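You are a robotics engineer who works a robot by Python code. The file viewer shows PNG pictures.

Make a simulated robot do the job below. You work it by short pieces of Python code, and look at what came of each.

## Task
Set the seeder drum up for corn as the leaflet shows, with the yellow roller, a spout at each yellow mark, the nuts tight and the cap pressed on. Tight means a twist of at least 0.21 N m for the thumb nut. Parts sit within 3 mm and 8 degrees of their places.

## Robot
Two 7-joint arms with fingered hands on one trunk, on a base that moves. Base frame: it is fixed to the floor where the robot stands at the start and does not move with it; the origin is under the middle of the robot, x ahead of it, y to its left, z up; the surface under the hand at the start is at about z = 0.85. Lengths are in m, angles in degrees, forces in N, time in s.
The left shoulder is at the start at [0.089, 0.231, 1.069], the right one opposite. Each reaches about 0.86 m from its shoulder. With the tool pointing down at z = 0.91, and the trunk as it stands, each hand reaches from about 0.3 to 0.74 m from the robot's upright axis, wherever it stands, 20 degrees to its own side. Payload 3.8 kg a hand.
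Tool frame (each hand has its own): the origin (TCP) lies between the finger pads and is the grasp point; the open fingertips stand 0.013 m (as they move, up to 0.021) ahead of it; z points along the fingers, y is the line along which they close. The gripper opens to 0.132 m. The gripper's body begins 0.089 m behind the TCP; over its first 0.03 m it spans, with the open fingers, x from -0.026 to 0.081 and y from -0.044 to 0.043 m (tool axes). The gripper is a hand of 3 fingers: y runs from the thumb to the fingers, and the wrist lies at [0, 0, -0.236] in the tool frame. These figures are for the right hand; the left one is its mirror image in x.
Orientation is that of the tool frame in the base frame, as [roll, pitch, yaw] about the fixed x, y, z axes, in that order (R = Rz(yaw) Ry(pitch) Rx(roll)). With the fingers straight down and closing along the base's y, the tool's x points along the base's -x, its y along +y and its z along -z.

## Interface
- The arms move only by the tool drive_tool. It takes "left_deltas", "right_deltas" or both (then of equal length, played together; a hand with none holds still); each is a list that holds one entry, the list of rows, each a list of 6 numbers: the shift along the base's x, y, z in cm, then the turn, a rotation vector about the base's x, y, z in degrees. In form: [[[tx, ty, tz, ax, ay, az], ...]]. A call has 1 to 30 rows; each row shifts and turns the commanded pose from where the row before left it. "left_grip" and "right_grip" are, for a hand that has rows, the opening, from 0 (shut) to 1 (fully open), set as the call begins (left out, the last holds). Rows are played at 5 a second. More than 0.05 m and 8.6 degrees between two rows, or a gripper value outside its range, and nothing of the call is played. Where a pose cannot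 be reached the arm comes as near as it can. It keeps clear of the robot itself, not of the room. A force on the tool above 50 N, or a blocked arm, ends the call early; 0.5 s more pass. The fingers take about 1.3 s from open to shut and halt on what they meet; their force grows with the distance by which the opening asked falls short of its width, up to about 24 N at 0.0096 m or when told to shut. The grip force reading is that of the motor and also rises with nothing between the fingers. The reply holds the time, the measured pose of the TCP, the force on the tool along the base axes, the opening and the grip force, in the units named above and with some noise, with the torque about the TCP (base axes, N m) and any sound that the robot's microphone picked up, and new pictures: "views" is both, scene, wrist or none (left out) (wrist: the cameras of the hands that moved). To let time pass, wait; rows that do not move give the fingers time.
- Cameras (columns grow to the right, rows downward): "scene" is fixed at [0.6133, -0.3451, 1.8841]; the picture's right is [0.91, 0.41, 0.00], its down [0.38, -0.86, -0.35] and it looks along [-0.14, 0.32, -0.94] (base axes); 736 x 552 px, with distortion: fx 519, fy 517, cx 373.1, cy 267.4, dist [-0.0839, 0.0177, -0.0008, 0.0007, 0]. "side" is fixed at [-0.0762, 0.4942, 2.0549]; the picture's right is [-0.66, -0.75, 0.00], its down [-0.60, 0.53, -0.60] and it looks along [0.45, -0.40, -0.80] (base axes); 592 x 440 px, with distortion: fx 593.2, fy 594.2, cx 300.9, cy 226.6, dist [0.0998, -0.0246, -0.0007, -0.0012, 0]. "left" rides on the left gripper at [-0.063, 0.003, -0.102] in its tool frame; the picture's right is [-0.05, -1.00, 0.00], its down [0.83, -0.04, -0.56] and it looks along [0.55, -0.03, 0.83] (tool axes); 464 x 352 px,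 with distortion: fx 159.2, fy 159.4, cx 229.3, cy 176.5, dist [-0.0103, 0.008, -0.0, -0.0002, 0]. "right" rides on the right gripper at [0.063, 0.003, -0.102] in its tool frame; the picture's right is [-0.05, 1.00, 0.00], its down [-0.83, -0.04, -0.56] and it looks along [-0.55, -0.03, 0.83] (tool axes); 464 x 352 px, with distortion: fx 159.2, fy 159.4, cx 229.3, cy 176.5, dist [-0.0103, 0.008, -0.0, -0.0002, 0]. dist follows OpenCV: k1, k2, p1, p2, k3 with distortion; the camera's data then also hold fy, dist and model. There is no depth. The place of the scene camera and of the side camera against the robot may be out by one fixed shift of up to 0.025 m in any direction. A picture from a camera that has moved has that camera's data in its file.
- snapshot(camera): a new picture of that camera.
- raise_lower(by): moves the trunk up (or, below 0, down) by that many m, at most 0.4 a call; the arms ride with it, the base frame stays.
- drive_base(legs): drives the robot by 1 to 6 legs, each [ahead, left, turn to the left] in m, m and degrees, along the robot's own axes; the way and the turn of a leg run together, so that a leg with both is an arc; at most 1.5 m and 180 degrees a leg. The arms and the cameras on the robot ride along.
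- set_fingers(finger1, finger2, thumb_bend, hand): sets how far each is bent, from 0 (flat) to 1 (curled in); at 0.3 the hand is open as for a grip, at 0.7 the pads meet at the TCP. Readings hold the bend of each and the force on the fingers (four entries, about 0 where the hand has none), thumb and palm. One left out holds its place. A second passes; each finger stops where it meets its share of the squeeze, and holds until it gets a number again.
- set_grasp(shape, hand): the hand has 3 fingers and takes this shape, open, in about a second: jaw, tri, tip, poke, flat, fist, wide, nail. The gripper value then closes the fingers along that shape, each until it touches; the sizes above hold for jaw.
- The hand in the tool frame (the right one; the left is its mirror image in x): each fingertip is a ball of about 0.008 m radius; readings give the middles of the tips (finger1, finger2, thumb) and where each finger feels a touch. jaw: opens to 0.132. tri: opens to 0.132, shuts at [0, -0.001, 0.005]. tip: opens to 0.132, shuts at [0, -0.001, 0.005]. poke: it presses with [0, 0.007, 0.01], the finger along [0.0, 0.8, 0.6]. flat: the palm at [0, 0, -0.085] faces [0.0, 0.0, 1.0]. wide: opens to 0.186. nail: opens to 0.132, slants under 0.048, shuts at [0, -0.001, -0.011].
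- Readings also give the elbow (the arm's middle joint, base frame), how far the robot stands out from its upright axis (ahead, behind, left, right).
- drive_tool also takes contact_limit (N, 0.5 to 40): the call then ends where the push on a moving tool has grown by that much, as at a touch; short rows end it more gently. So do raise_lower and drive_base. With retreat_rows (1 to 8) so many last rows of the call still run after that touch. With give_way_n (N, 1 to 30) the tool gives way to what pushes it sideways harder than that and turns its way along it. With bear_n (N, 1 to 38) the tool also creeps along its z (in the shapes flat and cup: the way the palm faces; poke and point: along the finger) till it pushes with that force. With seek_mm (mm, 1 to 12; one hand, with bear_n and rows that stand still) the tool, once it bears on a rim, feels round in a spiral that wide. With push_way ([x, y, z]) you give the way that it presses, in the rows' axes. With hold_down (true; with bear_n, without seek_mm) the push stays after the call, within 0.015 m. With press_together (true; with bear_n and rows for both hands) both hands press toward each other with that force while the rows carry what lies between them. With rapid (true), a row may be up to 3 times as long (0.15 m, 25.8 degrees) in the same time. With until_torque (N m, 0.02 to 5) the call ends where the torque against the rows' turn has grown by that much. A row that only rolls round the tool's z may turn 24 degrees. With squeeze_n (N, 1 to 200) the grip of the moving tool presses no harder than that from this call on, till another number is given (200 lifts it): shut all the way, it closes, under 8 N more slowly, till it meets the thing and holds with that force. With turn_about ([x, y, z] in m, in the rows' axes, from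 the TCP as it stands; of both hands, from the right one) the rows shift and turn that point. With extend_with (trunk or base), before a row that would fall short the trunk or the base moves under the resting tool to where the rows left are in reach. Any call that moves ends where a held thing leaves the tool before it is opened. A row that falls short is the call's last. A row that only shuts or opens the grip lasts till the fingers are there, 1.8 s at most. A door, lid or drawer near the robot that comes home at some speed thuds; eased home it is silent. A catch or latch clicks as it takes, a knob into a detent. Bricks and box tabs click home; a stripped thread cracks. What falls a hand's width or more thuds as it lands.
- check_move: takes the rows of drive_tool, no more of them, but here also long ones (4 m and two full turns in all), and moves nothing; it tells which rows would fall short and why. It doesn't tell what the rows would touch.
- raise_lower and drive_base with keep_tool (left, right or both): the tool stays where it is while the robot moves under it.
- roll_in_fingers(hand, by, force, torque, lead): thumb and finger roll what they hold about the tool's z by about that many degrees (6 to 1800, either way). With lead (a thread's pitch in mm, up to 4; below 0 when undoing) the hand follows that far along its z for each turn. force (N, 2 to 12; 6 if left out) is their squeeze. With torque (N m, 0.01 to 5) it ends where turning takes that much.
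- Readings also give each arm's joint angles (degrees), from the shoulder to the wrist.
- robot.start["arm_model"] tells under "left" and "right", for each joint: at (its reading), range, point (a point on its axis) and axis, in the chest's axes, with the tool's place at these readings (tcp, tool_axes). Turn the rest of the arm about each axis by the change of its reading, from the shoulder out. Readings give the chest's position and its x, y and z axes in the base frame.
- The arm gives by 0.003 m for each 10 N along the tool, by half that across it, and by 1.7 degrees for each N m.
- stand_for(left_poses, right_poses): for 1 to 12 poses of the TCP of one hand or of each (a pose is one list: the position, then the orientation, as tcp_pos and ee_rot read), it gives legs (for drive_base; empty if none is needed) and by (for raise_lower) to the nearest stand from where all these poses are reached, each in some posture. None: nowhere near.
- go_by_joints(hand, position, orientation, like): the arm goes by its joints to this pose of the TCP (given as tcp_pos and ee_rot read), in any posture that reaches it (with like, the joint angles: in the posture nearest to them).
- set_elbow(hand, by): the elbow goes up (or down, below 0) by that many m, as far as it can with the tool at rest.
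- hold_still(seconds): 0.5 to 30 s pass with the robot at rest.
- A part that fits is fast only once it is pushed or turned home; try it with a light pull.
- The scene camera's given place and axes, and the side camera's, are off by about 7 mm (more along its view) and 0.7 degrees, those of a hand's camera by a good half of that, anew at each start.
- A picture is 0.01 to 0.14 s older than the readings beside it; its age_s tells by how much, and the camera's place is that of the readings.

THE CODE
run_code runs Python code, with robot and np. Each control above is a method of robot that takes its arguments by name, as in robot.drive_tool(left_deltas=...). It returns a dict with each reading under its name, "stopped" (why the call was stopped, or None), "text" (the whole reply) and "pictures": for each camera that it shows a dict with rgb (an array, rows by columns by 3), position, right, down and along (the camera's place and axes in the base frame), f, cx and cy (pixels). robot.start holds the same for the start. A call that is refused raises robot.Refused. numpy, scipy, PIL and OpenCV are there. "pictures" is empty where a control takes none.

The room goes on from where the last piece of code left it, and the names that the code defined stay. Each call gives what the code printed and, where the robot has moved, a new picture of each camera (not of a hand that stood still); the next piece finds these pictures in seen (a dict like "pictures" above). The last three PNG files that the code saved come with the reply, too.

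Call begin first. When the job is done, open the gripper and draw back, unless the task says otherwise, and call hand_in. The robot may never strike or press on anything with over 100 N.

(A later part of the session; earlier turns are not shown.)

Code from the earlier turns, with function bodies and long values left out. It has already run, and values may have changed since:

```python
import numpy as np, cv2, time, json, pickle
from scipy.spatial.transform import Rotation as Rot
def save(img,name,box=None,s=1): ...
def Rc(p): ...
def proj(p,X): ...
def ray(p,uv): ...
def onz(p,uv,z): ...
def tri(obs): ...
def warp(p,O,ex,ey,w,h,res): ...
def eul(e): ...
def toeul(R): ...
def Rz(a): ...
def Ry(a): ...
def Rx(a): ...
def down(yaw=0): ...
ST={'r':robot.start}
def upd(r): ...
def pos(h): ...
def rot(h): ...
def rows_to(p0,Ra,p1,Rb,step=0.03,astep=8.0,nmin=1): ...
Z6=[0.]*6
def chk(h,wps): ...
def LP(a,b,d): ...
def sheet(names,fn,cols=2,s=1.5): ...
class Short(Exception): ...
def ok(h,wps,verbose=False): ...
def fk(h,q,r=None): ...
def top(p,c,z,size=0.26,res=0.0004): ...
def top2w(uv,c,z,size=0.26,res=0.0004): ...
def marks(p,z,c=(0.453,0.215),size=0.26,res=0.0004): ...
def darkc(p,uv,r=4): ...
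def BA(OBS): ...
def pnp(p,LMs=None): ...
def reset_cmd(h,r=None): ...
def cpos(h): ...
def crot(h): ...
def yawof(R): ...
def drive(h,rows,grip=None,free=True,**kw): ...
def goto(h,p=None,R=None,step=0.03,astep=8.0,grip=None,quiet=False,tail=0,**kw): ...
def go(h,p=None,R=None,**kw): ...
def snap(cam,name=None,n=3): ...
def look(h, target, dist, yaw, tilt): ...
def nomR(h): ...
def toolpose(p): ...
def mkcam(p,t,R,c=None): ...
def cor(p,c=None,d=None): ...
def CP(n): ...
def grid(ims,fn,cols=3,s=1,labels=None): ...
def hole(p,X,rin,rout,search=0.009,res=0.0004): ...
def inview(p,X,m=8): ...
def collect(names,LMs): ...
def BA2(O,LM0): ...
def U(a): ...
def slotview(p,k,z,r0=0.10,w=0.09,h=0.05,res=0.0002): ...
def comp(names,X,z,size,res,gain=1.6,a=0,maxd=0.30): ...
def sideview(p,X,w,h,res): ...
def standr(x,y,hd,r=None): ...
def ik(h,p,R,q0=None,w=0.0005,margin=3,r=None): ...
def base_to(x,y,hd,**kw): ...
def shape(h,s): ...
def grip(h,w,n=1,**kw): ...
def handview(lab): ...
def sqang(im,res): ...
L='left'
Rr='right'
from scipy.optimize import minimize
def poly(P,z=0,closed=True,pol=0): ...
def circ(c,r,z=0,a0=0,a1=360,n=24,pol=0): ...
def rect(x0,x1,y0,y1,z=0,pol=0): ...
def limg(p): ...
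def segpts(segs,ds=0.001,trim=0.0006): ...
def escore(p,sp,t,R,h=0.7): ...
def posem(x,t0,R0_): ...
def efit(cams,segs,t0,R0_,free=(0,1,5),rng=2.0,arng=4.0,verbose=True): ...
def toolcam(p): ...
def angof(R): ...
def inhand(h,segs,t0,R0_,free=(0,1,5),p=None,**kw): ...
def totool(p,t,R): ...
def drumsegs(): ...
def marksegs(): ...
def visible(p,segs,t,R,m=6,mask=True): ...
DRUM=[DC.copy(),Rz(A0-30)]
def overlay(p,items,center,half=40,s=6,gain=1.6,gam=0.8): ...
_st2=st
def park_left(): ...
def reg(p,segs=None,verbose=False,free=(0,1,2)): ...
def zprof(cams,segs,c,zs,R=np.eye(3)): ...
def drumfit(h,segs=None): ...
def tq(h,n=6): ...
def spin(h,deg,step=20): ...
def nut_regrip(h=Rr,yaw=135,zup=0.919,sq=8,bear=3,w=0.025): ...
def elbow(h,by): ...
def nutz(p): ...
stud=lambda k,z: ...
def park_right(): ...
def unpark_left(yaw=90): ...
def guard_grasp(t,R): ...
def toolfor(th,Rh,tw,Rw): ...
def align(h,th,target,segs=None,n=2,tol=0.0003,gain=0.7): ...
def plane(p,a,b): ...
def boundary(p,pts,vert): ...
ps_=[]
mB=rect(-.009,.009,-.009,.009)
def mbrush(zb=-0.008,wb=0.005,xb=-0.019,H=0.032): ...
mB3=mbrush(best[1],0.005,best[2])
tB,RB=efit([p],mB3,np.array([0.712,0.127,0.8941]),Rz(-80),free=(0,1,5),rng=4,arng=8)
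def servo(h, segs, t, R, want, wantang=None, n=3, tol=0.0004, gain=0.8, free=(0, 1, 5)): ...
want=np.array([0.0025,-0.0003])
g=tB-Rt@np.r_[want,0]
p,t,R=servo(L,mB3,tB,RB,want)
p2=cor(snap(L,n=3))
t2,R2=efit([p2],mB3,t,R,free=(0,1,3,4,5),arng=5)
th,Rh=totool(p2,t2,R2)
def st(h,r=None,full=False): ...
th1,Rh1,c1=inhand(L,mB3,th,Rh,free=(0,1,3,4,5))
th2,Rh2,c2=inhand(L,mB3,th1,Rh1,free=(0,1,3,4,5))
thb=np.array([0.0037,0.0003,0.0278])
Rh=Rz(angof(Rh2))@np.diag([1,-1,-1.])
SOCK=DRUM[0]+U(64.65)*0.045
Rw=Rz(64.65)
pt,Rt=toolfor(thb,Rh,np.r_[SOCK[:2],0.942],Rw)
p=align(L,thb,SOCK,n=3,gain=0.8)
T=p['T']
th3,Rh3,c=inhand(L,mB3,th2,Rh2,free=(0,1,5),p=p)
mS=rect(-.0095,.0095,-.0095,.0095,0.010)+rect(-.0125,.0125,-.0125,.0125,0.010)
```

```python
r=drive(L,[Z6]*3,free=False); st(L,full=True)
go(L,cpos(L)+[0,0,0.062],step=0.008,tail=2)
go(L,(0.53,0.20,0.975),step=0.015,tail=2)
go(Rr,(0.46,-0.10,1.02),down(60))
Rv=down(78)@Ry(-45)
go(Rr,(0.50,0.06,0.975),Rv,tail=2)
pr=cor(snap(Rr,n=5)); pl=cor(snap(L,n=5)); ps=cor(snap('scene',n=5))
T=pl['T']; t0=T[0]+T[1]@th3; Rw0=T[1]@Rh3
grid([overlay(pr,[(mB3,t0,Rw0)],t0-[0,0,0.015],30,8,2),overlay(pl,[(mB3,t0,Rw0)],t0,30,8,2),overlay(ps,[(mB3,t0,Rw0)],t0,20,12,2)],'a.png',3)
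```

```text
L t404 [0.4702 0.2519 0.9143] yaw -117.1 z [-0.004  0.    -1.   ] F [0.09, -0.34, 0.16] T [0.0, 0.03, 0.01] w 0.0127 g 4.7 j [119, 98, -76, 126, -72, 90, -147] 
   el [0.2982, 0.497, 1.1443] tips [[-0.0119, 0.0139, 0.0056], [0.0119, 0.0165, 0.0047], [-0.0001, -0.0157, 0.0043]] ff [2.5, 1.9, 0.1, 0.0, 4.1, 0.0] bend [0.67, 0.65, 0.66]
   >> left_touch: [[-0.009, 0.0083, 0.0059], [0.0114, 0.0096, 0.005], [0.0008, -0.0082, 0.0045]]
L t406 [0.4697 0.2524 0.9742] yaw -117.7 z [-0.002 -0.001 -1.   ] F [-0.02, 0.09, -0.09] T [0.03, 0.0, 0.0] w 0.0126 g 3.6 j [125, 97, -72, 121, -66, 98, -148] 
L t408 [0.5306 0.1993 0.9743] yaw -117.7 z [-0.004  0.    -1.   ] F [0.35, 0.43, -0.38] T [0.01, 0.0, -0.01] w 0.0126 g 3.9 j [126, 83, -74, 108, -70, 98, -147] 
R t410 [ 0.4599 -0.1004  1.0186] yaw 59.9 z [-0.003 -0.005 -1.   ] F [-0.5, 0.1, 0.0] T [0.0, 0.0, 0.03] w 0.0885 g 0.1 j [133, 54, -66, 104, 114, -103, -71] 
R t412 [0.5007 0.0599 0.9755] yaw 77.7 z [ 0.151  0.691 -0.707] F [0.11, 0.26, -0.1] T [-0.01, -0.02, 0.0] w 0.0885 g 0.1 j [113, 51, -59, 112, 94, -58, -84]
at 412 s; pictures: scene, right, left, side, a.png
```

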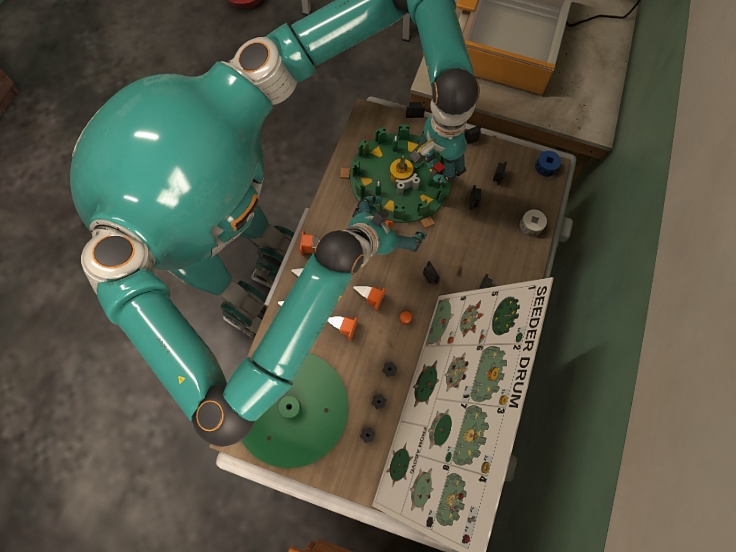

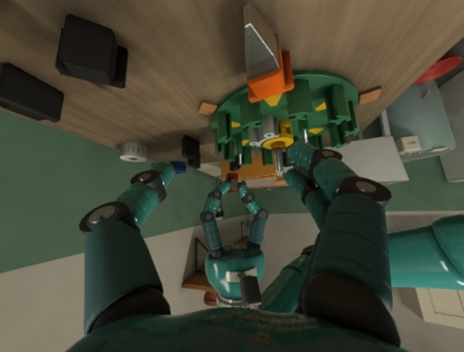

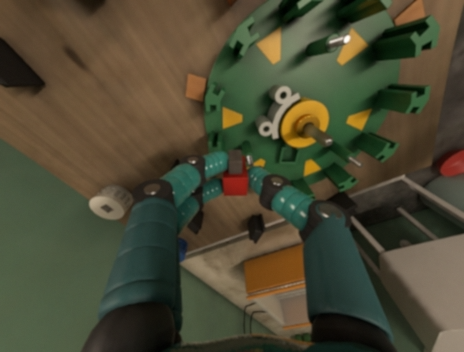

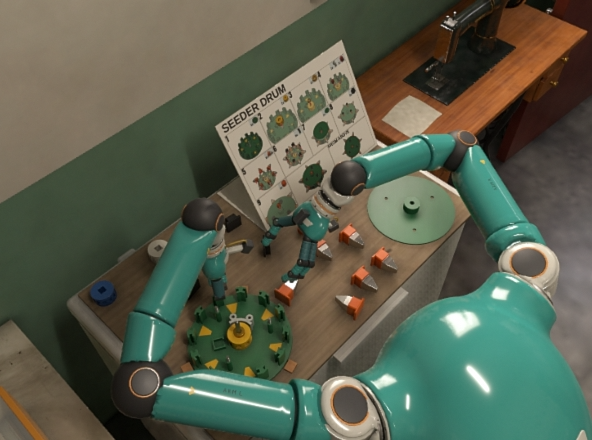

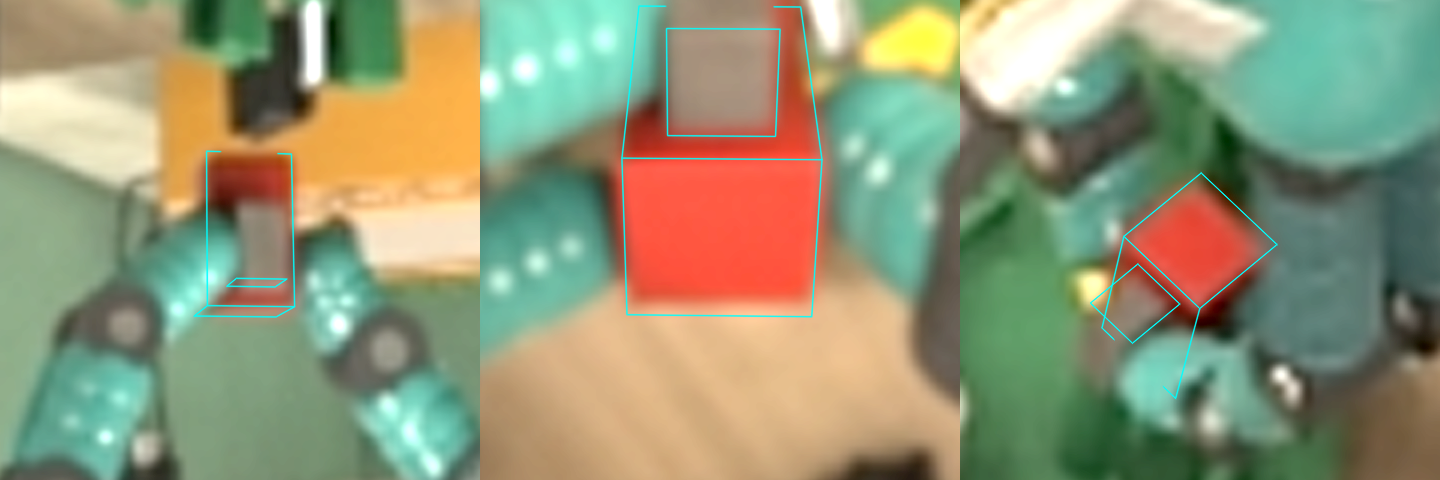

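```python
def relcam(p,T):
    # express camera p in the tool frame T
    q=dict(p); q['position']=T[1].T@(p['position']-T[0]); q['right'],q['down'],q['along']=(T[1].T@Rc(p)).T; return q
views=[relcam(pr,T),relcam(ps,T)]
go(Rr,cpos(Rr)+[0,0.03,-0.005],tail=1)
for yw in (-60,-20):
    go(L,None,down(yw),astep=6,tail=2); pl=cor(snap(L,n=4)); views.append(relcam(cor(snap(Rr,n=5)),pl['T']))
cl=toolcam(pl)
def box(x0,x1,y0,y1,z0,z1):
    s=rect(x0,x1,y0,y1,z0)+rect(x0,x1,y0,y1,z1)
    for x in(x0,x1):
        for y in(y0,y1): s+=poly([(x,y,z0),(x,y,z1)],0,False)
    return s
mBf=box(-.009,.009,-.009,.009,-.032,0)+box(-.020,-.009,-.005,.005,-.020,-.004)
tf,Rf=efit([cl],mB3,th3,Rh3,free=(0,1,2,3,4,5),arng=10,rng=2)
print(Rf[:,2])
grid([overlay(v,[(mBf,tf,Rf)],tf+[0,0,0.012],24,10,2) for v in [views[2],views[3],cl]]+[overlay(v,[],tf+[0,0,0.012],24,10,2) for v in [views[2],views[3],cl]],'a.png',3)
```

```text
R t412 [0.5012 0.091  0.9706] yaw 77.6 z [ 0.152  0.689 -0.708] F [-0.5, 0.5, -0.3] T [-0.03, 0.01, 0.05] w 0.0885 g 0.0 j [114, 46, -60, 110, 90, -58, -81] 
L t415 [0.5296 0.2    0.9742] yaw -59.7 z [ 0.003  0.002 -1.   ] F [0.14, 0.0, -0.29] T [0.0, 0.0, 0.0] w 0.0126 g 4.3 j [129, 83, -78, 109, -69, 97, -89] 
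L t417 [0.53   0.1998 0.9738] yaw -20.2 z [-0.     0.004 -1.   ] F [0.18, 0.14, -0.4] T [0.0, 0.04, -0.01] w 0.0126 g 4.2 j [132, 84, -82, 109, -68, 96, -50] 
fit d [ 0.39 -0.32 -1.44 -2.57  5.89 -1.81] score 0.89 t [ 0.0055  0.0008 -0.0028] ang -1.4
[ 0.0756 -0.0195 -0.9969]
at 417 s; pictures: scene, right, left, side, a.png
```

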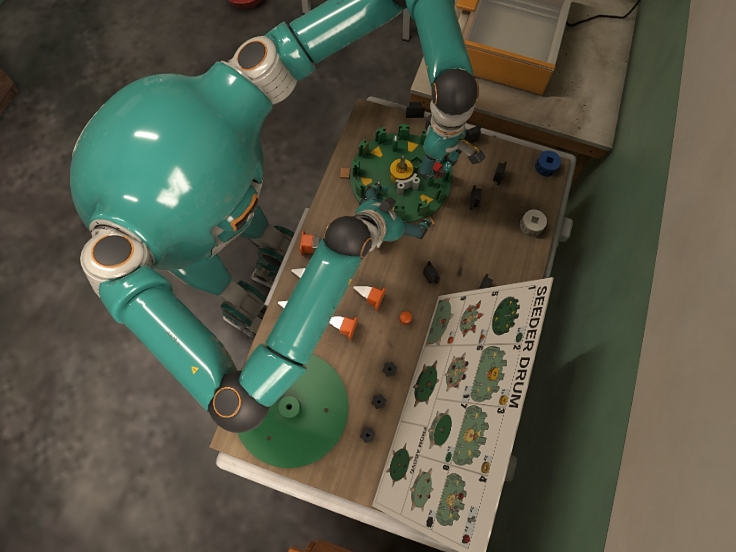

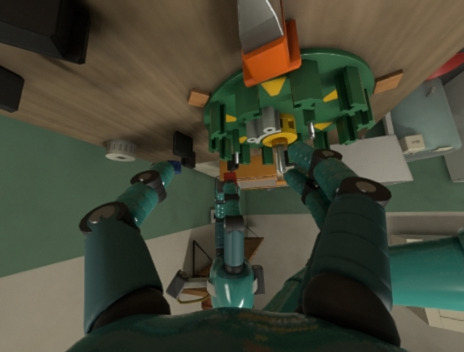

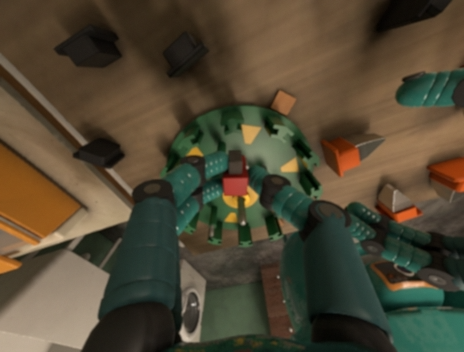

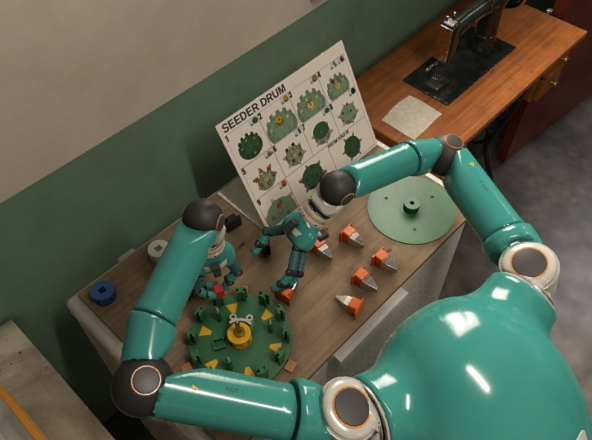

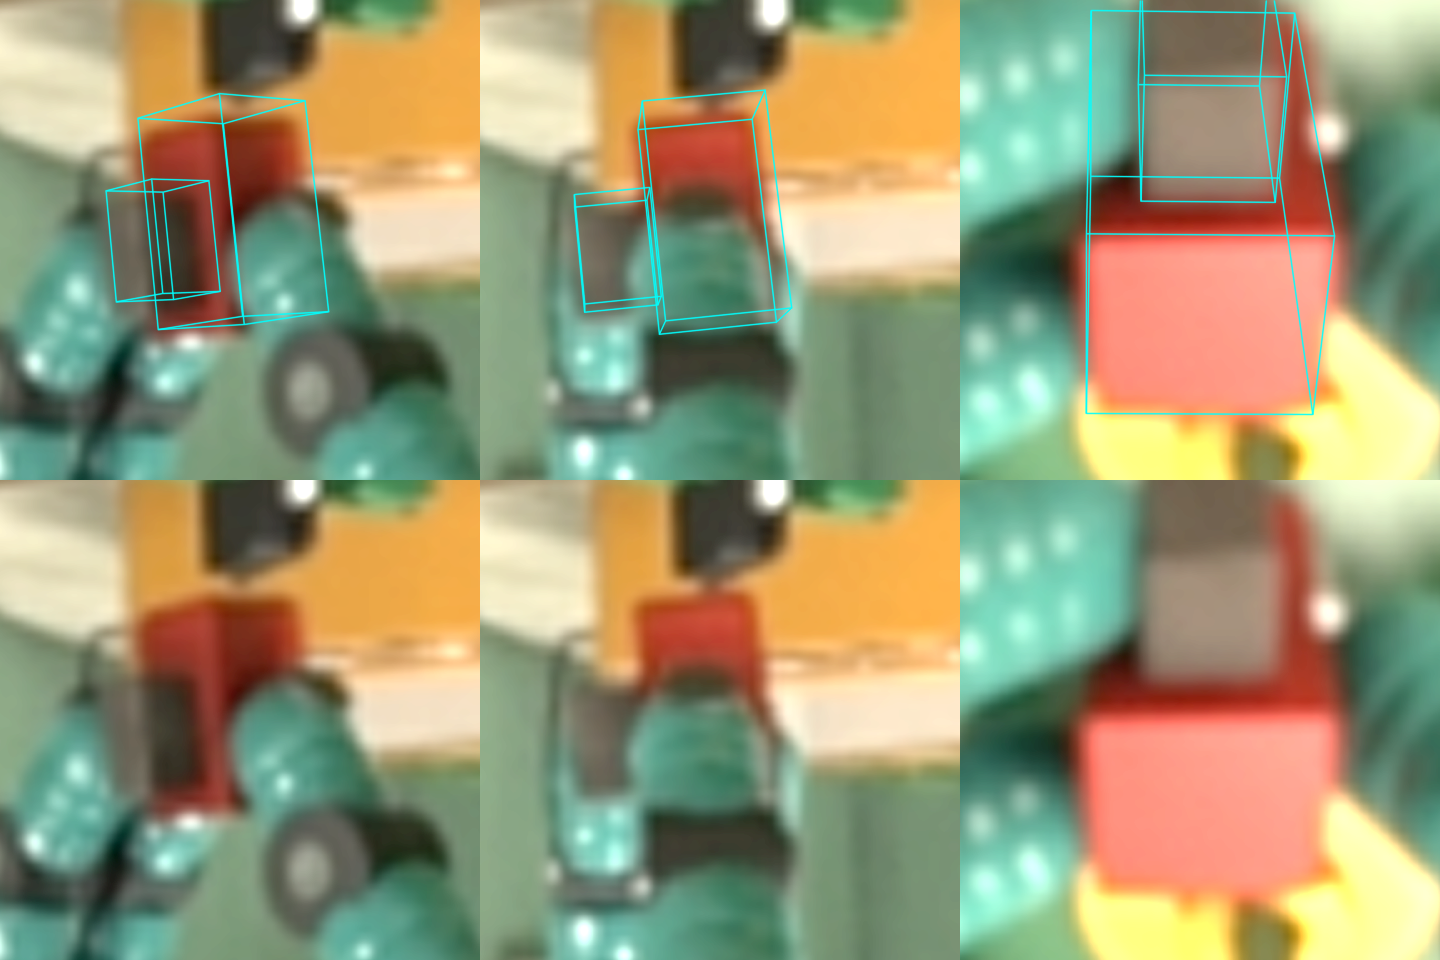

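```python
def efitm(pairs,t0,R0_,free=(0,1,2,3,4,5),rng=1.5,arng=3):
    sps=[(p,segpts(s)) for p,s in pairs]; free=list(free)
    def full(y): x=np.zeros(6); x[free]=y; return x
    def f(y): t,R=posem(full(y),t0,R0_); return -sum(escore(p,sp,t,R) for p,sp in sps)/len(sps)
    sc_=np.array([rng if i<3 else arng for i in free]); rs=np.random.RandomState(0)
    cand=sorted([np.zeros(len(free))]+[rs.uniform(-1,1,len(free))*sc_ for _ in range(200)],key=f)
    best=min([minimize(f,y0,method='Nelder-Mead',options=dict(initial_simplex=np.vstack([y0,y0+np.diag(sc_*0.2)]),xatol=0.02,fatol=1e-4,maxfev=900)) for y0 in cand[:3]],key=lambda s:s.fun)
    x=full(best.x); t,R=posem(x,t0,R0_); print('fit',x.round(2),'score %.2f'%-best.fun,t,R[:,2],'ang %.1f'%angof(R)); return t,R
ln=lambda a,b: poly([np.array(a)*1e-3,np.array(b)*1e-3],0,False)
s_=np.sign((Rf.T@(views[3]['position']-tf))[1])*9; print(s_)
v3=ln((-9,s_,-32),(9,s_,-32))+ln((-9,s_,-32),(-9,s_,-22))+ln((9,s_,-32),(9,s_,-18))
v2=ln((-9,s_,-32),(9,s_,-32))+ln((-9,s_,-32),(-9,-s_,-32))+ln((-9,s_,-32),(-9,s_,-14))+ln((9,s_,-32),(9,s_,-22))+ln((-9,-s_,-32),(-9,-s_,-22))+ln((-9,-s_,0),(-9,s_,0))
v0=ln((-9,9,-32),(-9,-9,-32))+ln((-9,9,-32),(-9,9,-22))+ln((-9,-9,-32),(-9,-9,-22))+ln((-9,-9,0),(-9,9,0))
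tf2,Rf2=efitm([(cl,rect(-.009,.009,-.009,.009)),(views[3],v3),(views[2],v2),(views[0],v0)],tf,Rf)
xs=np.arange(-23,-17,0.25)
for v,segf in [(views[3],lambda x:ln((x,s_*5/9,-19),(x,s_*5/9,-6))),(views[2],lambda x:ln((x,s_*5/9,-19),(x,s_*5/9,-6))),(cl,lambda x:ln((x,-4,-4),(x,4,-4)))]:
    sc_=[escore(v,segpts(segf(x)),tf2,Rf2) for x in xs]; print('bristle tip',xs[np.argmax(sc_)],np.max(sc_))
for a in ps_[:3]+[CP('S0')]:
    sc_=[escore(a,segpts(ln((x,-4,-4),(x,4,-4))),np.array([0.7932,0.109,0.8941]),Rz(-59.3)) for x in xs]; print('on table',xs[np.argmax(sc_)],np.max(sc_))
grid([overlay(v,[(mBf,tf2,Rf2)],tf+[0,0,0.012],24,10,2) for v in [views[2],views[3],cl]],'a.png',3)
print('bottom in tool',tf2+Rf2@[0,0,-0.032])
```

```text
9.0
fit [-0.7   0.39  0.8  -0.73  2.48  0.24] score 1.00 [ 0.0049  0.0004 -0.0037] [ 0.1183 -0.0333 -0.9924] ang -1.6
bristle tip -19.5 0.5571049010158844
bristle tip -21.0 1.0403462835961843
bristle tip -20.25 0.6950612109413596
on table -22.5 0.21515658760446477
on table -21.25 0.812965923534134
on table -20.0 0.7446710359395154
on table -20.25 1.1291274746751967
bottom in tool [0.0011 0.0015 0.0281]
at 417 s; pictures: a.png
```

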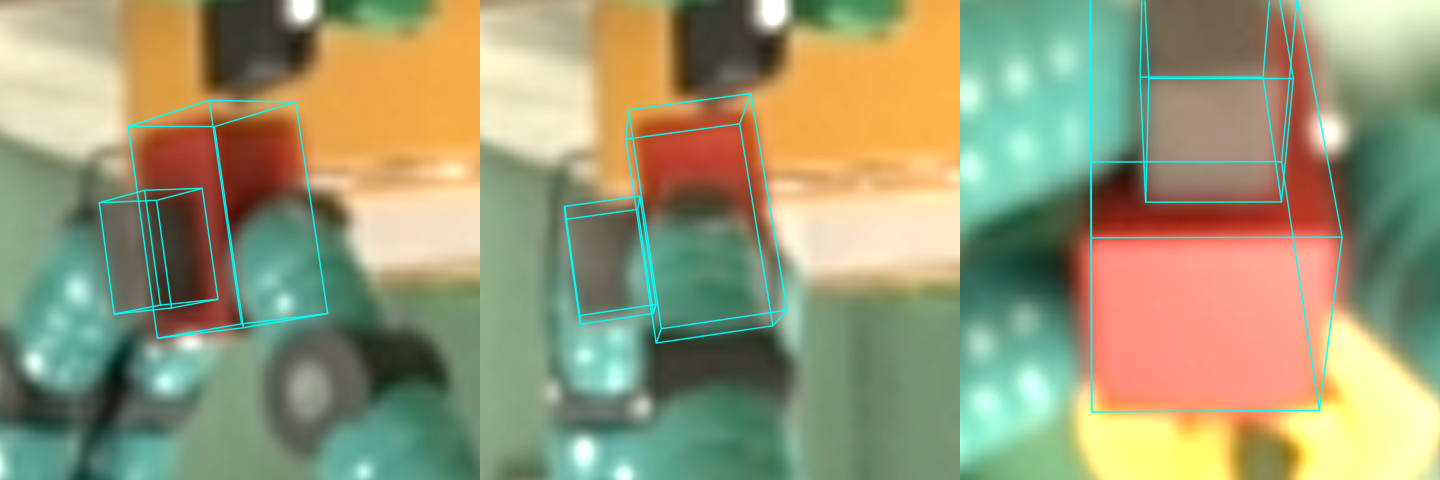

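```python
go(Rr,(0.47,-0.08,1.01),down(60),quiet=True); go(Rr,(0.44,-0.30,1.03),down(0))
go(L,(0.66,0.14,0.96),down(100),astep=6,step=0.02)
Rf_=Ry(5)  # tool-frame pitch of the brush
zt=np.array([0.09,-0.025,-0.995]); zw=down(100)@zt; Rfix=Rot.from_rotvec(np.cross(zw,[0,0,1.])).as_matrix()
go(L,(0.66,0.14,0.897),Rfix@down(100),step=0.012)
r=go(L,cpos(L)-[0,0,0.012],step=0.0015,contact_limit=2.0)
grip(L,0.032,n=2)
go(L,np.r_[cpos(L)[:2],0.905],down(100),step=0.006,tail=2)
p=cor(snap(L,n=5))
tB,RB=efit([p],mB3,np.r_[(cpos(L)+down(100)@[0.003,0,0])[:2],0.8941],Rz(-80),free=(0,1,5),rng=4,arng=8)
Rt=down(angof(RB)+180); want=np.array([0.003,0.0005]); g=tB-Rt@np.r_[want,0]
go(L,(g[0],g[1],0.8905),Rt,step=0.006,contact_limit=3,tail=2)
p,t,R=servo(L,mB3,tB,RB,want,n=1,tol=0.0008)
grip(L,0.023)
r=grip(L,0,squeeze_n=3); r=drive(L,[Z6]*2); st(L,full=True)
r=grip(L,0,squeeze_n=7); r=drive(L,[Z6]*2); st(L,full=True)
p2=cor(snap(L,n=4)); t2,R2=efit([p2],mB3,t,R,free=(0,1,5),arng=5); th,Rh=totool(p2,t2,R2); print(th)
grid([overlay(p,[(mB3,t,R)],g,40,6,2.2),overlay(p2,[(mB3,t2,R2)],g,40,6,2.2)],'a.png',2)
```

```text
R t421 [ 0.44   -0.3006  1.0314] yaw 0.1 z [-0.     0.005 -1.   ] F [0.4, -0.7, 0.2] T [-0.01, -0.04, 0.03] w 0.0885 g 0.0 j [132, 88, -70, 112, 118, -105, -37] 
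L t426 [0.6614 0.1394 0.9613] yaw 100.2 z [ 0.001  0.002 -1.   ] F [0.6, 0.0, 0.5] T [-0.04, -0.04, 0.02] w 0.0127 g 4.2 j [135, 60, -94, 72, -68, 91, 55] 
L t427 [0.6606 0.1394 0.8965] yaw 100.1 z [ 0.036 -0.086 -0.996] F [-0.1, 0.2, -0.3] T [0.0, 0.01, 0.01] w 0.0127 g 4.1 j [128, 64, -94, 80, -70, 80, 57] 
L t430 [0.6604 0.1392 0.8896] yaw 100.1 z [ 0.036 -0.086 -0.996] F [0.0, 0.0, 0.3] T [-0.02, 0.03, 0.0] w 0.0132 g 4.9 j [128, 64, -94, 81, -71, 79, 57] STOP: stopped in row 9 (left hand): the force on the tool changed by as much as was asked; the commanded pose now li
L t432 [0.6607 0.1379 0.9046] yaw 100.2 z [-0.001 -0.004 -1.   ] F [0.05, -0.14, -0.03] T [0.0, -0.01, 0.0] w 0.0311 g 0.1 j [130, 60, -95, 76, -71, 86, 57] 
fit d [ 1.37 -0.76  0.    0.    0.    4.39] score 0.83 t [0.6606 0.1341 0.8941] ang -75.6
L t433 [0.6608 0.137  0.8903] yaw 104.4 z [ 0.002  0.006 -1.   ] F [0.35, 0.03, 0.12] T [0.01, -0.03, -0.02] w 0.0311 g 0.1 j [129, 60, -95, 77, -72, 84, 62] 
in tool mm [ 2.59  0.39 -3.88] ang -78.8
L t436 [0.6609 0.1372 0.8902] yaw 104.4 z [ 0.002  0.006 -1.   ] F [-0.15, 0.23, 0.37] T [-0.02, 0.0, 0.0] w 0.011 g 3.0 j [129, 60, -95, 77, -72, 84, 62] 
   el [0.4353, 0.3335, 1.1467] tips [[-0.0118, 0.013, 0.0061], [0.0115, 0.0136, 0.006], [0.0011, -0.0159, 0.0053]] ff [1.4, 2.7, 0.0, 0.0, 4.0, 0.0] bend [0.67, 0.66, 0.66]
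   >> left_touch: [[-0.0103, 0.0065, 0.0057], [0.0111, 0.0076, 0.0063], [0.001, -0.0087, 0.0055]]
L t437 [0.6609 0.1372 0.8903] yaw 104.4 z [ 0.002  0.006 -1.   ] F [0.05, -0.25, -0.05] T [0.01, -0.01, 0.02] w 0.01 g 7.2 j [129, 60, -95, 77, -72, 84, 62] 
   el [0.4353, 0.3335, 1.1467] tips [[-0.0124, 0.0135, 0.0058], [0.0115, 0.0136, 0.006], [-0.0006, -0.0156, 0.0047]] ff [2.9, 4.7, 0.0, 0.0, 7.5, 0.0] bend [0.67, 0.66, 0.67]
   >> left_touch: [[-0.011, 0.0074, 0.005], [0.0109, 0.0072, 0.0065], [0.001, -0.0089, 0.0048]]
fit d [0.71 0.36 0.   0.   0.   6.47] score 0.69 t [0.6613 0.1336 0.8941] ang -72.3
[ 0.0034  0.0002 -0.0039]
at 437 s; pictures: scene, right, left, side, a.png
```

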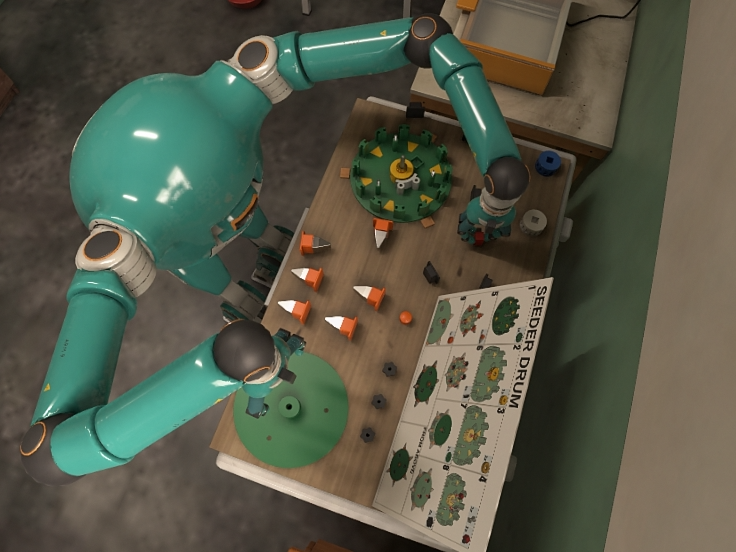

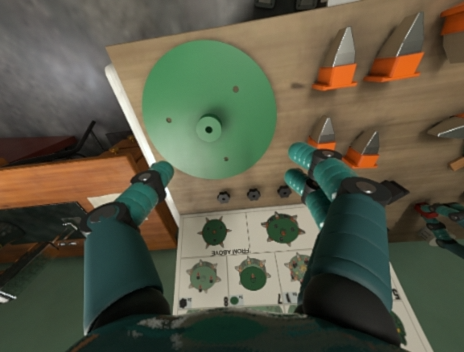

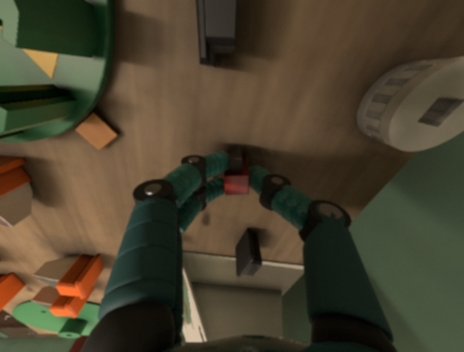

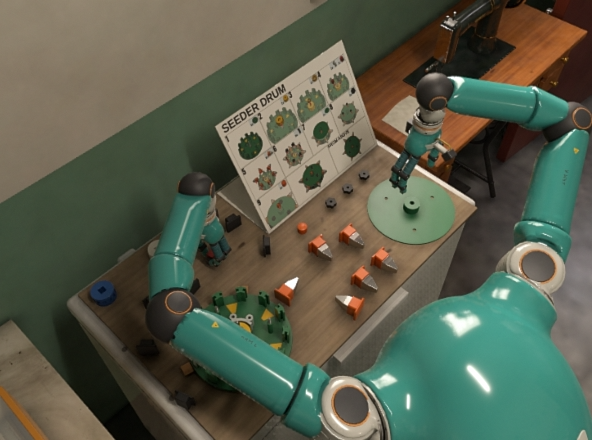

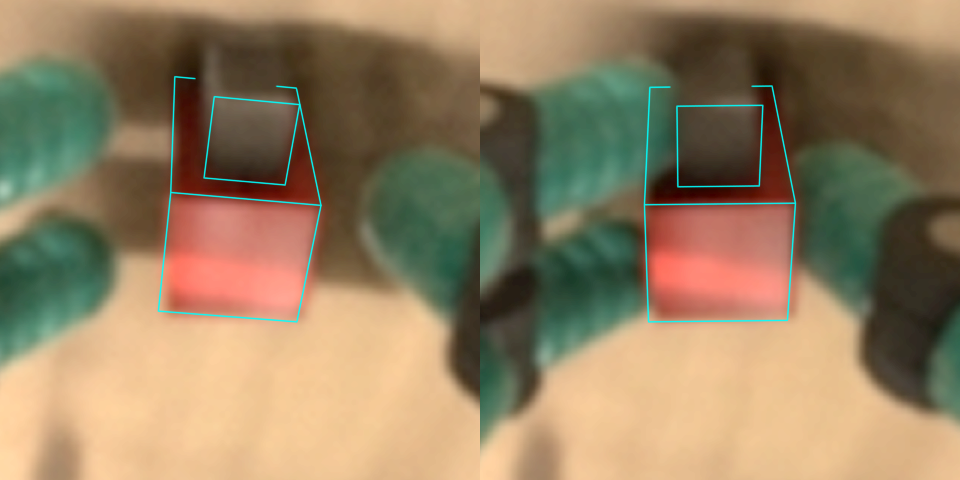

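```python
go(L,cpos(L)+[0,0,0.075],step=0.01)
go(L,(0.60,0.20,0.97),down(0),astep=6,step=0.02,quiet=True)
go(L,(0.55,0.25,0.97),down(-117),astep=6,step=0.02,tail=2)
th2,Rh2,c2=inhand(L,mB3,th,Rh,free=(0,1,5)); th3,Rh3,c2=inhand(L,mB3,th2,Rh2,free=(0,1,3,5)); print(th2,Rh3[:,2])
thb=th2+[0,0,0.032]; Rh=Rh2
pt,Rt=toolfor(thb,Rh,np.r_[SOCK[:2],0.942]+U(64.65)*0.0035,Rw)
go(L,pt,Rt,step=0.015)
go(L,np.r_[pt[:2],0.913],Rt,step=0.004,contact_limit=2,tail=2)
p=reg(snap(L)); T=p['T']; e=Rw.T@(T[0]+T[1]@thb-SOCK); print('radial,tangential,z',e*1e3)
th4,Rh4,c=inhand(L,mB3,th2,Rh2,free=(0,1,5),p=p)
grid([overlay(c2,[(mB3,th2,Rh2)],np.zeros(3),35,7,2),overlay(p,[(mB3,T[0]+T[1]@th2,T[1]@Rh2),(mS,SOCK,Rw)],T[0]-[0,0,0.01],35,7,2)],'a.png',2)
```

```text
L t440 [0.6596 0.1378 0.9651] yaw 104.4 z [ 0.001  0.004 -1.   ] F [0.3, 0.2, -0.3] T [0.07, -0.02, -0.01] w 0.01 g 7.2 j [135, 60, -93, 72, -69, 93, 60] 
L t448 [0.5501 0.2501 0.9713] yaw -117.3 z [ 0.004 -0.    -1.   ] F [0.05, 0.48, -0.39] T [-0.01, -0.01, 0.0] w 0.01 g 6.7 j [122, 87, -74, 104, -72, 99, -156] 
fit d [-0.32  0.38  0.    0.    0.    1.19] score 0.78 t [ 0.0031 -0.0002 -0.0039] ang -4.5
fit d [ 0.03 -0.03  0.    0.18  0.   -0.04] score 0.78 t [ 0.0031 -0.0002 -0.0039] ang -4.5
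[ 0.0031 -0.0002 -0.0039] [-0.003   0.0002 -1.    ]
L t450 [0.4725 0.2563 0.9709] yaw -119.8 z [-0.005  0.001 -1.   ] F [-0.1, 0.6, -0.7] T [-0.01, 0.01, -0.02] w 0.01 g 7.3 j [121, 97, -70, 121, -67, 98, -151] 
L t453 [0.4732 0.2543 0.9133] yaw -119.8 z [-0.008  0.    -1.   ] F [-0.04, 0.29, -0.17] T [0.04, 0.03, -0.05] w 0.01 g 6.8 j [114, 98, -72, 125, -73, 90, -151] 
radial,tangential,z [ 4.0701 -1.6848 14.9743]
fit d [0.14 0.21 0.   0.   0.   0.71] score 0.85 t [ 0.0032 -0.0004 -0.0039] ang -5.2
at 453 s; pictures: scene, left, side, a.png
```

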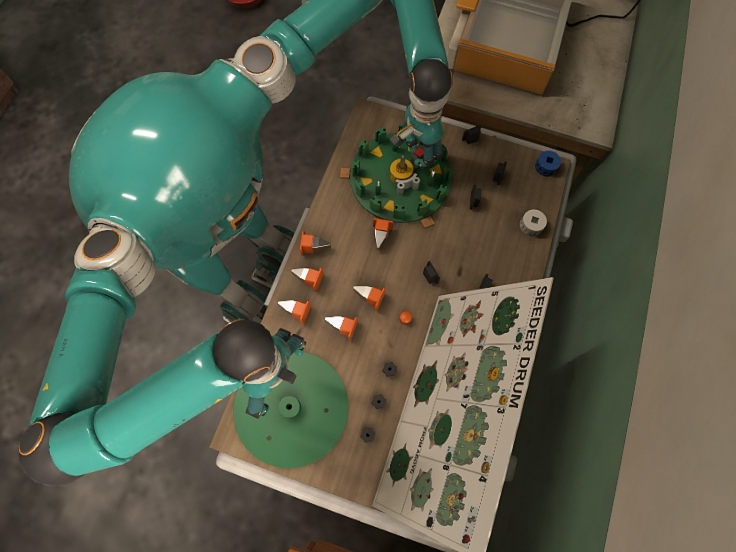

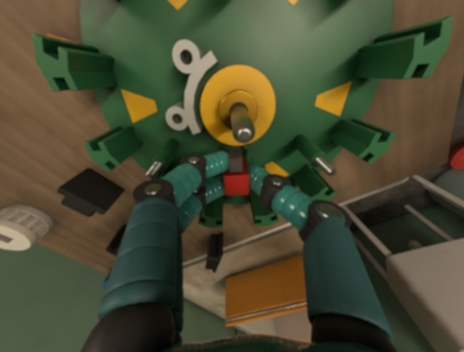

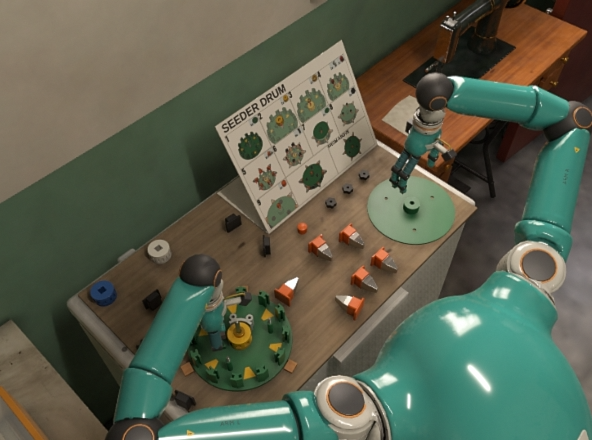

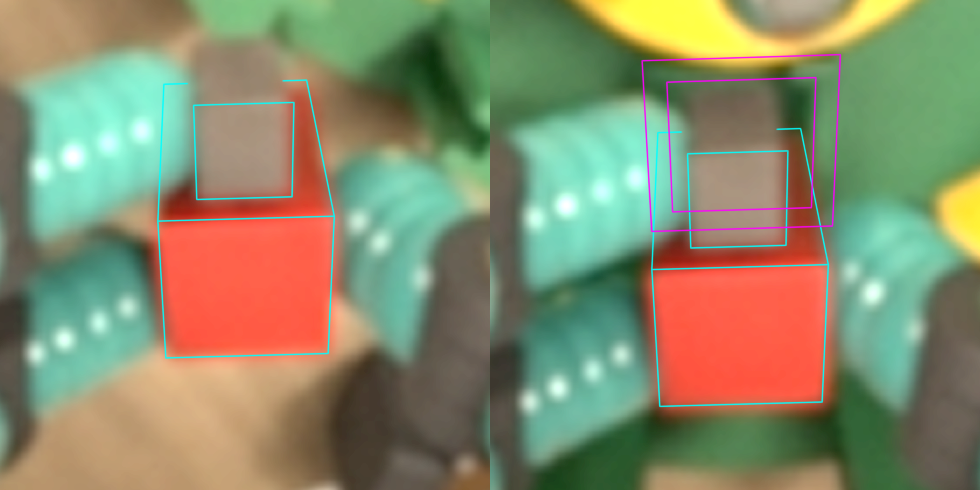

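```python
thb=(th2+th4)/2+[0,0,0.032]
d=-(Rw@np.r_[e[0]-0.0003,e[1],0]); drive(L,[[d[0]*50,d[1]*50,-0.1,0,0,-0.15]]*2+[Z6]*2,free=False); st(L)
p=align(L,thb,SOCK+U(64.65)*0.0002,n=2,gain=0.8,tol=0.0004)
r=go(L,cpos(L)-[0,0,0.015],step=0.001,contact_limit=2.0,tail=2); st(L,full=True)
p=reg(snap(L)); T=p['T']
th5,Rh5,c=inhand(L,mB3,th2,Rh2,free=(0,1,5),p=p); print('bottom',Rw.T@(T[0]+T[1]@(th5+[0,0,.032])-SOCK)*1e3)
save(overlay(p,[(mB3,T[0]+T[1]@th2,T[1]@Rh2),(mS,SOCK,Rw)],T[0]-[0,0,0.01],40,9,2),'a.png')
```

```text
L t454 [0.4703 0.2516 0.9111] yaw -119.8 z [-0.008  0.    -1.   ] F [-0.11, 0.08, -0.05] T [0.0, 0.0, 0.0] w 0.01 g 7.2 j [114, 98, -72, 126, -73, 90, -150] 
align err mm [-0.11 -0.34] z 0.8833 reg [1.1 0.2 0.3] cmd-true [-2.   0.  -0.4]
L t457 [0.4709 0.2529 0.9025] yaw -119.8 z [-0.008  0.    -1.   ] F [1.3, 0.2, 0.1] T [-0.01, -0.01, -0.01] w 0.01 g 6.8 j [113, 98, -73, 126, -74, 89, -150] STOP: stopped in row 12 (left hand): the force on the tool changed by as much as was asked; the commanded pose now l
L t457 [0.4709 0.2529 0.9025] yaw -119.8 z [-0.008  0.    -1.   ] F [1.3, 0.2, 0.1] T [-0.01, -0.01, -0.01] w 0.01 g 6.8 j [113, 98, -73, 126, -74, 89, -150] STOP: stopped in row 12 (left hand): the force on the tool changed by as much as was asked; the commanded pose now l
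   el [0.298, 0.4974, 1.1402] tips [[-0.0124, 0.0135, 0.0058], [0.0115, 0.0136, 0.006], [-0.0006, -0.0156, 0.0047]] ff [3.3, 4.8, 0.0, 0.0, 7.1, 0.1] bend [0.67, 0.66, 0.67]
   >> left_touch: [[-0.0111, 0.0069, 0.0055], [0.0104, 0.0095, 0.006], [0.0008, -0.0087, 0.0037]]
fit d [ 0.18 -0.12  0.    0.    0.   -0.47] score 0.78 t [ 0.0033 -0.0001 -0.0039] ang -4.0
bottom [0.3759 0.1908 4.3293]
at 457 s; pictures: scene, left, side, a.png
```

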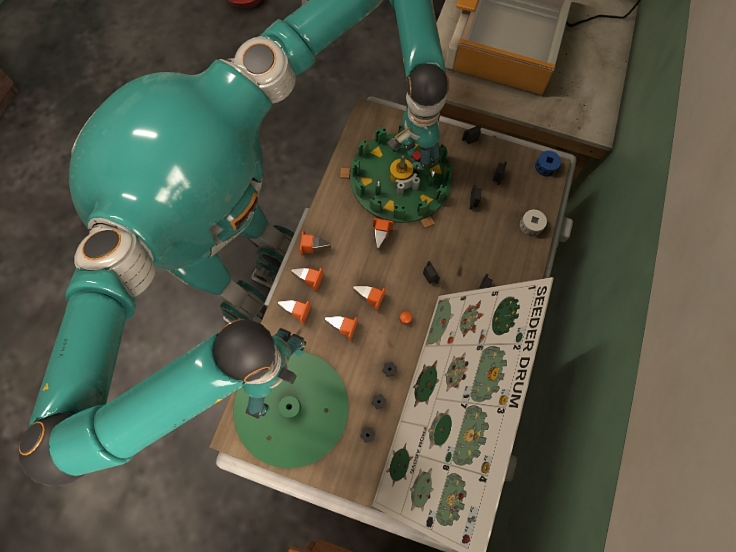

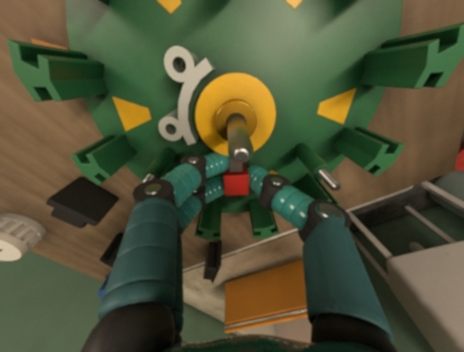

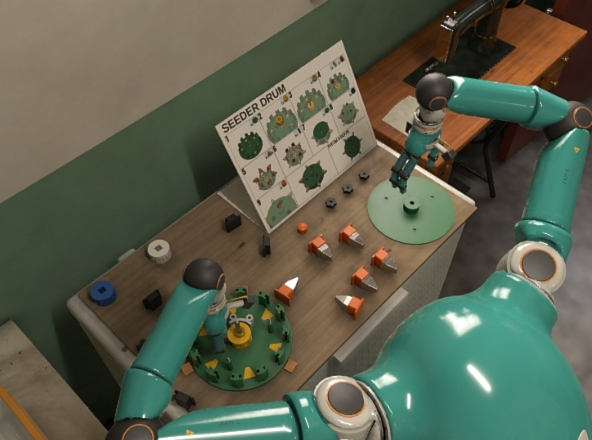

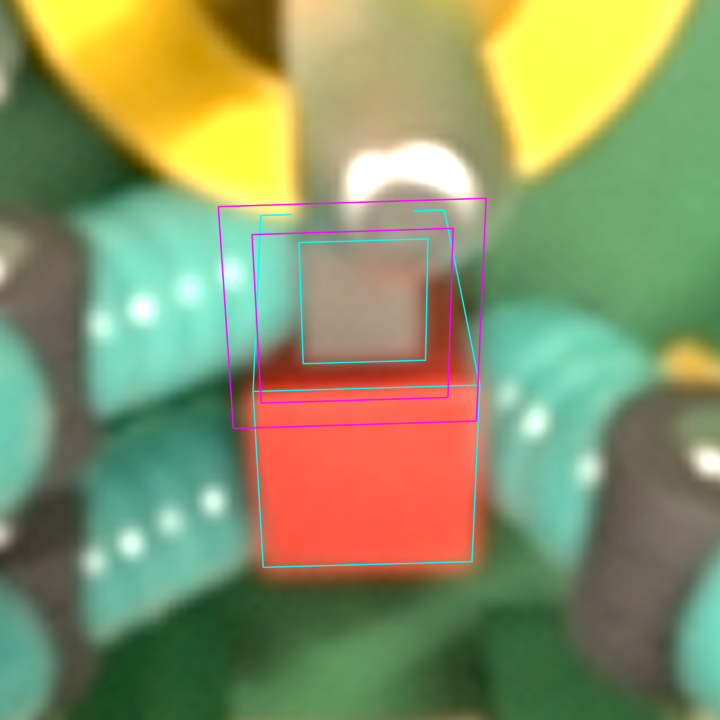

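```python
r=go(L,cpos(L)-[0,0,0.007],step=0.001,contact_limit=3.0,tail=2); st(L,full=True)
p=reg(snap(L)); T=p['T']
th5,Rh5,c=inhand(L,mB3,th2,Rh2,free=(0,1,5),p=p); b=Rw.T@(T[0]+T[1]@(th5+[0,0,.032])-SOCK)*1e3; print('bottom',b)
if b[2]<2:
    grip(L,0.026); st(L,full=True)
    go(L,np.r_[cpos(L)[:2],0.975],step=0.006,contact_limit=3,tail=2)
    p=reg(snap(L,'G2')); ps=cor(snap('scene',n=4))
    t,R=efit([p,ps],mB,SOCK+[0,0,0.032],Rw,free=(0,1,2,5),rng=1,arng=1); print((t-SOCK)*1e3)
    grid([overlay(p,[(mB,t,R)],t,45,6),overlay(ps,[(mB,t,R)],t,30,9)],'a.png',2)
```

```text
L t459 [0.4706 0.253  0.8963] yaw -120.4 z [-0.005  0.003 -1.   ] F [0.68, 0.72, 2.15] T [0.02, -0.04, 0.01] w 0.0101 g 6.4 j [112, 98, -73, 126, -75, 88, -150] 
L t459 [0.4706 0.253  0.8963] yaw -120.4 z [-0.005  0.003 -1.   ] F [0.68, 0.72, 2.15] T [0.02, -0.04, 0.01] w 0.0101 g 6.4 j [112, 98, -73, 126, -75, 88, -150] 
   el [0.2989, 0.4993, 1.1378] tips [[-0.0124, 0.0135, 0.0058], [0.0115, 0.0136, 0.006], [-0.0006, -0.0156, 0.0047]] ff [3.4, 4.8, 0.1, 0.0, 7.9, 0.1] bend [0.67, 0.66, 0.67]
   >> left_touch: [[-0.0126, 0.0074, 0.0054], [0.0105, 0.0078, 0.0062], [0.0012, -0.0086, 0.0038]]
fit d [ 0.12  1.3   0.    0.    0.   -3.94] score 0.82 t [ 0.0031 -0.0015 -0.0039] ang -0.6
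bottom [ 0.559   1.5551 -0.7105]
L t460 [0.4695 0.253  0.8957] yaw -120.4 z [-0.006  0.004 -1.   ] F [0.15, 0.09, 1.12] T [-0.06, 0.02, -0.01] w 0.0269 g 0.1 j [112, 98, -73, 126, -75, 88, -150] 
   el [0.2989, 0.4993, 1.1378] tips [[-0.0117, 0.0208, 0.0049], [0.0124, 0.0212, 0.0051], [-0.0005, -0.0229, 0.0041]] ff [0.0, 0.1, 0.0, 0.1, 0.0, 0.0] bend [0.62, 0.62, 0.62]
L t464 [0.4685 0.2528 0.9755] yaw -120.4 z [-0.005  0.003 -1.   ] F [0.68, -0.31, 0.44] T [-0.01, -0.02, -0.04] w 0.0268 g 0.2 j [119, 97, -66, 121, -66, 99, -150] 
fit d [-0.24 -0.02  2.08  0.    0.    0.83] score 1.14 t [0.4724 0.2541 0.9041] ang 65.5
[-0.0876 -0.2232 34.0811]
at 464 s; pictures: scene, left, side, a.png
```

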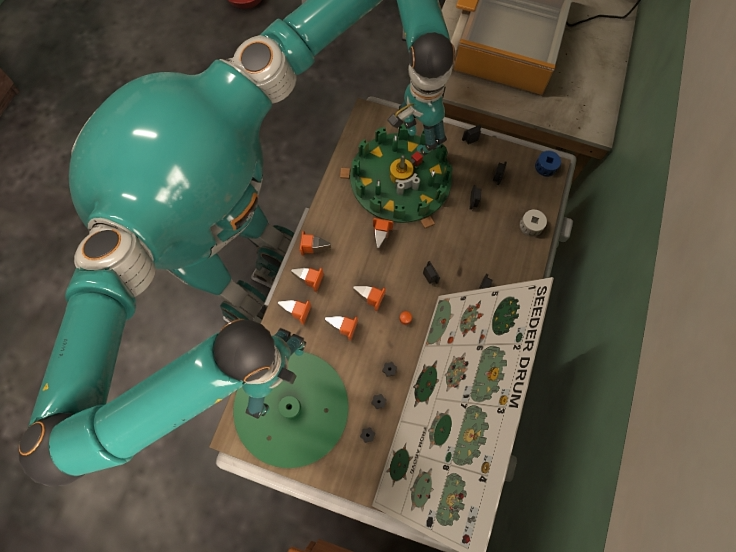

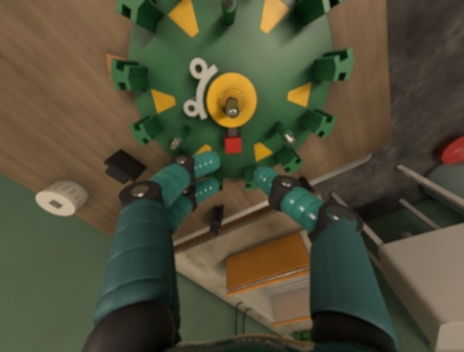

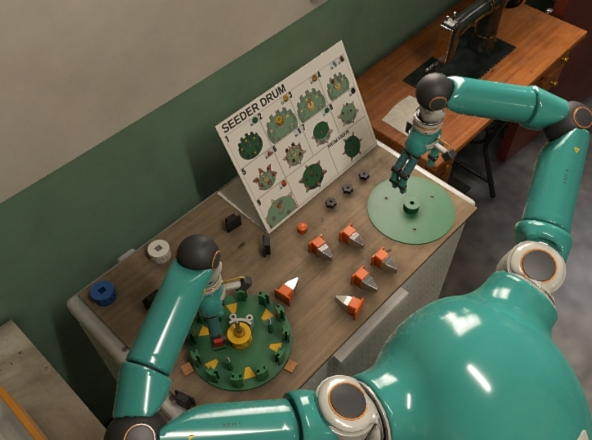

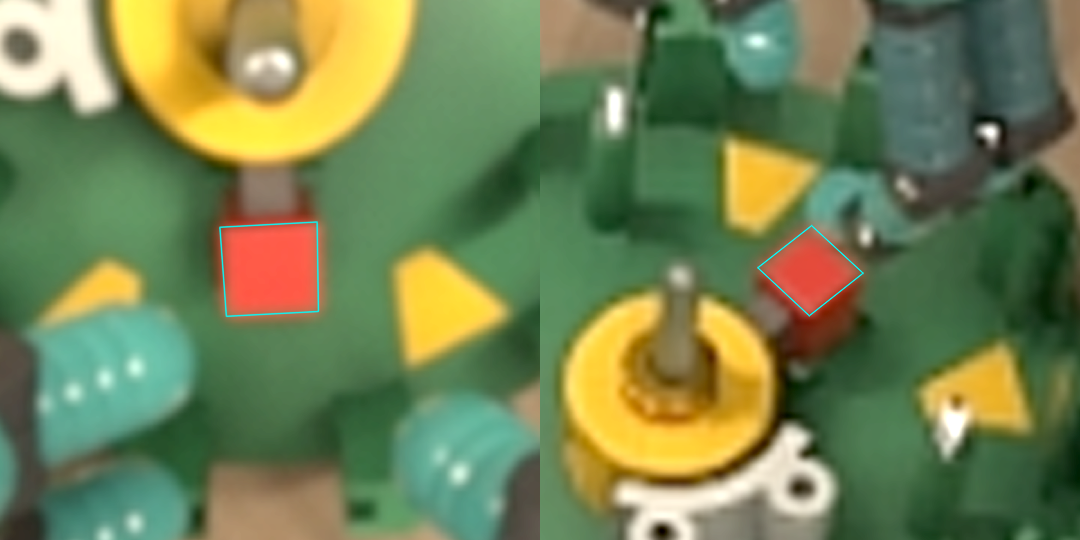

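```python
go(L,(0.50,0.27,0.98),down(-20),quiet=True); go(L,(0.51,0.30,0.975),down(55),tail=2)
p2=reg(snap(L,'G3',n=4)); pd=cor(snap('side',n=4))
t,R=efit([p,ps,p2,pd],mB,SOCK+[0,0,0.033],Rw,free=(0,1,2,5),rng=1,arng=1); print((t-SOCK)*1e3)
t0,R0b=efit(ps_+[CP('S0'),CP('D1'),CP('F4')],mB,np.array([0.7932,0.109,0.8941]),Rz(-59.3),free=(0,1,2,5),rng=1,arng=1); print('height on table',t0[2]-0.862)
grid([overlay(p2,[(mB,t,R),(mS,SOCK,Rw)],t,35,8),overlay(pd,[(mB,t,R)],t,28,10)],'a.png',2)
```

```text
L t470 [0.5091 0.3    0.9766] yaw 54.8 z [-0.003 -0.002 -1.   ] F [-0.2, -0.11, 0.36] T [-0.02, 0.0, 0.0] w 0.0268 g 0.0 j [127, 99, -78, 111, -69, 99, 12] 
Traceback (most recent call last):
  File "code78", line 3, in <module>
    p2=reg(snap(L,'G3',n=4)); pd=cor(snap('side',n=4))
  File "code42", line 4, in reg
    t,R=efit([c],visible(c,segs,*DRUM),*DRUM,free=free,rng=1.5,arng=0.5,verbose=verbose)
        ~~~~^^^^^^^^^^^^^^^^^^^^^^^^^^^^^^^^^^^^^^^^^^^^^^^^^^^^^^^^^^^^^^^^^^^^^^^^^^^^
ValueError: matmul: Input operand 1 has a mismatch in its core dimension 0, with gufunc signature (n?,k),(k,m?)->(n?,m?) (size 3 is different from 0)
at 470 s; pictures: scene, left, side
```

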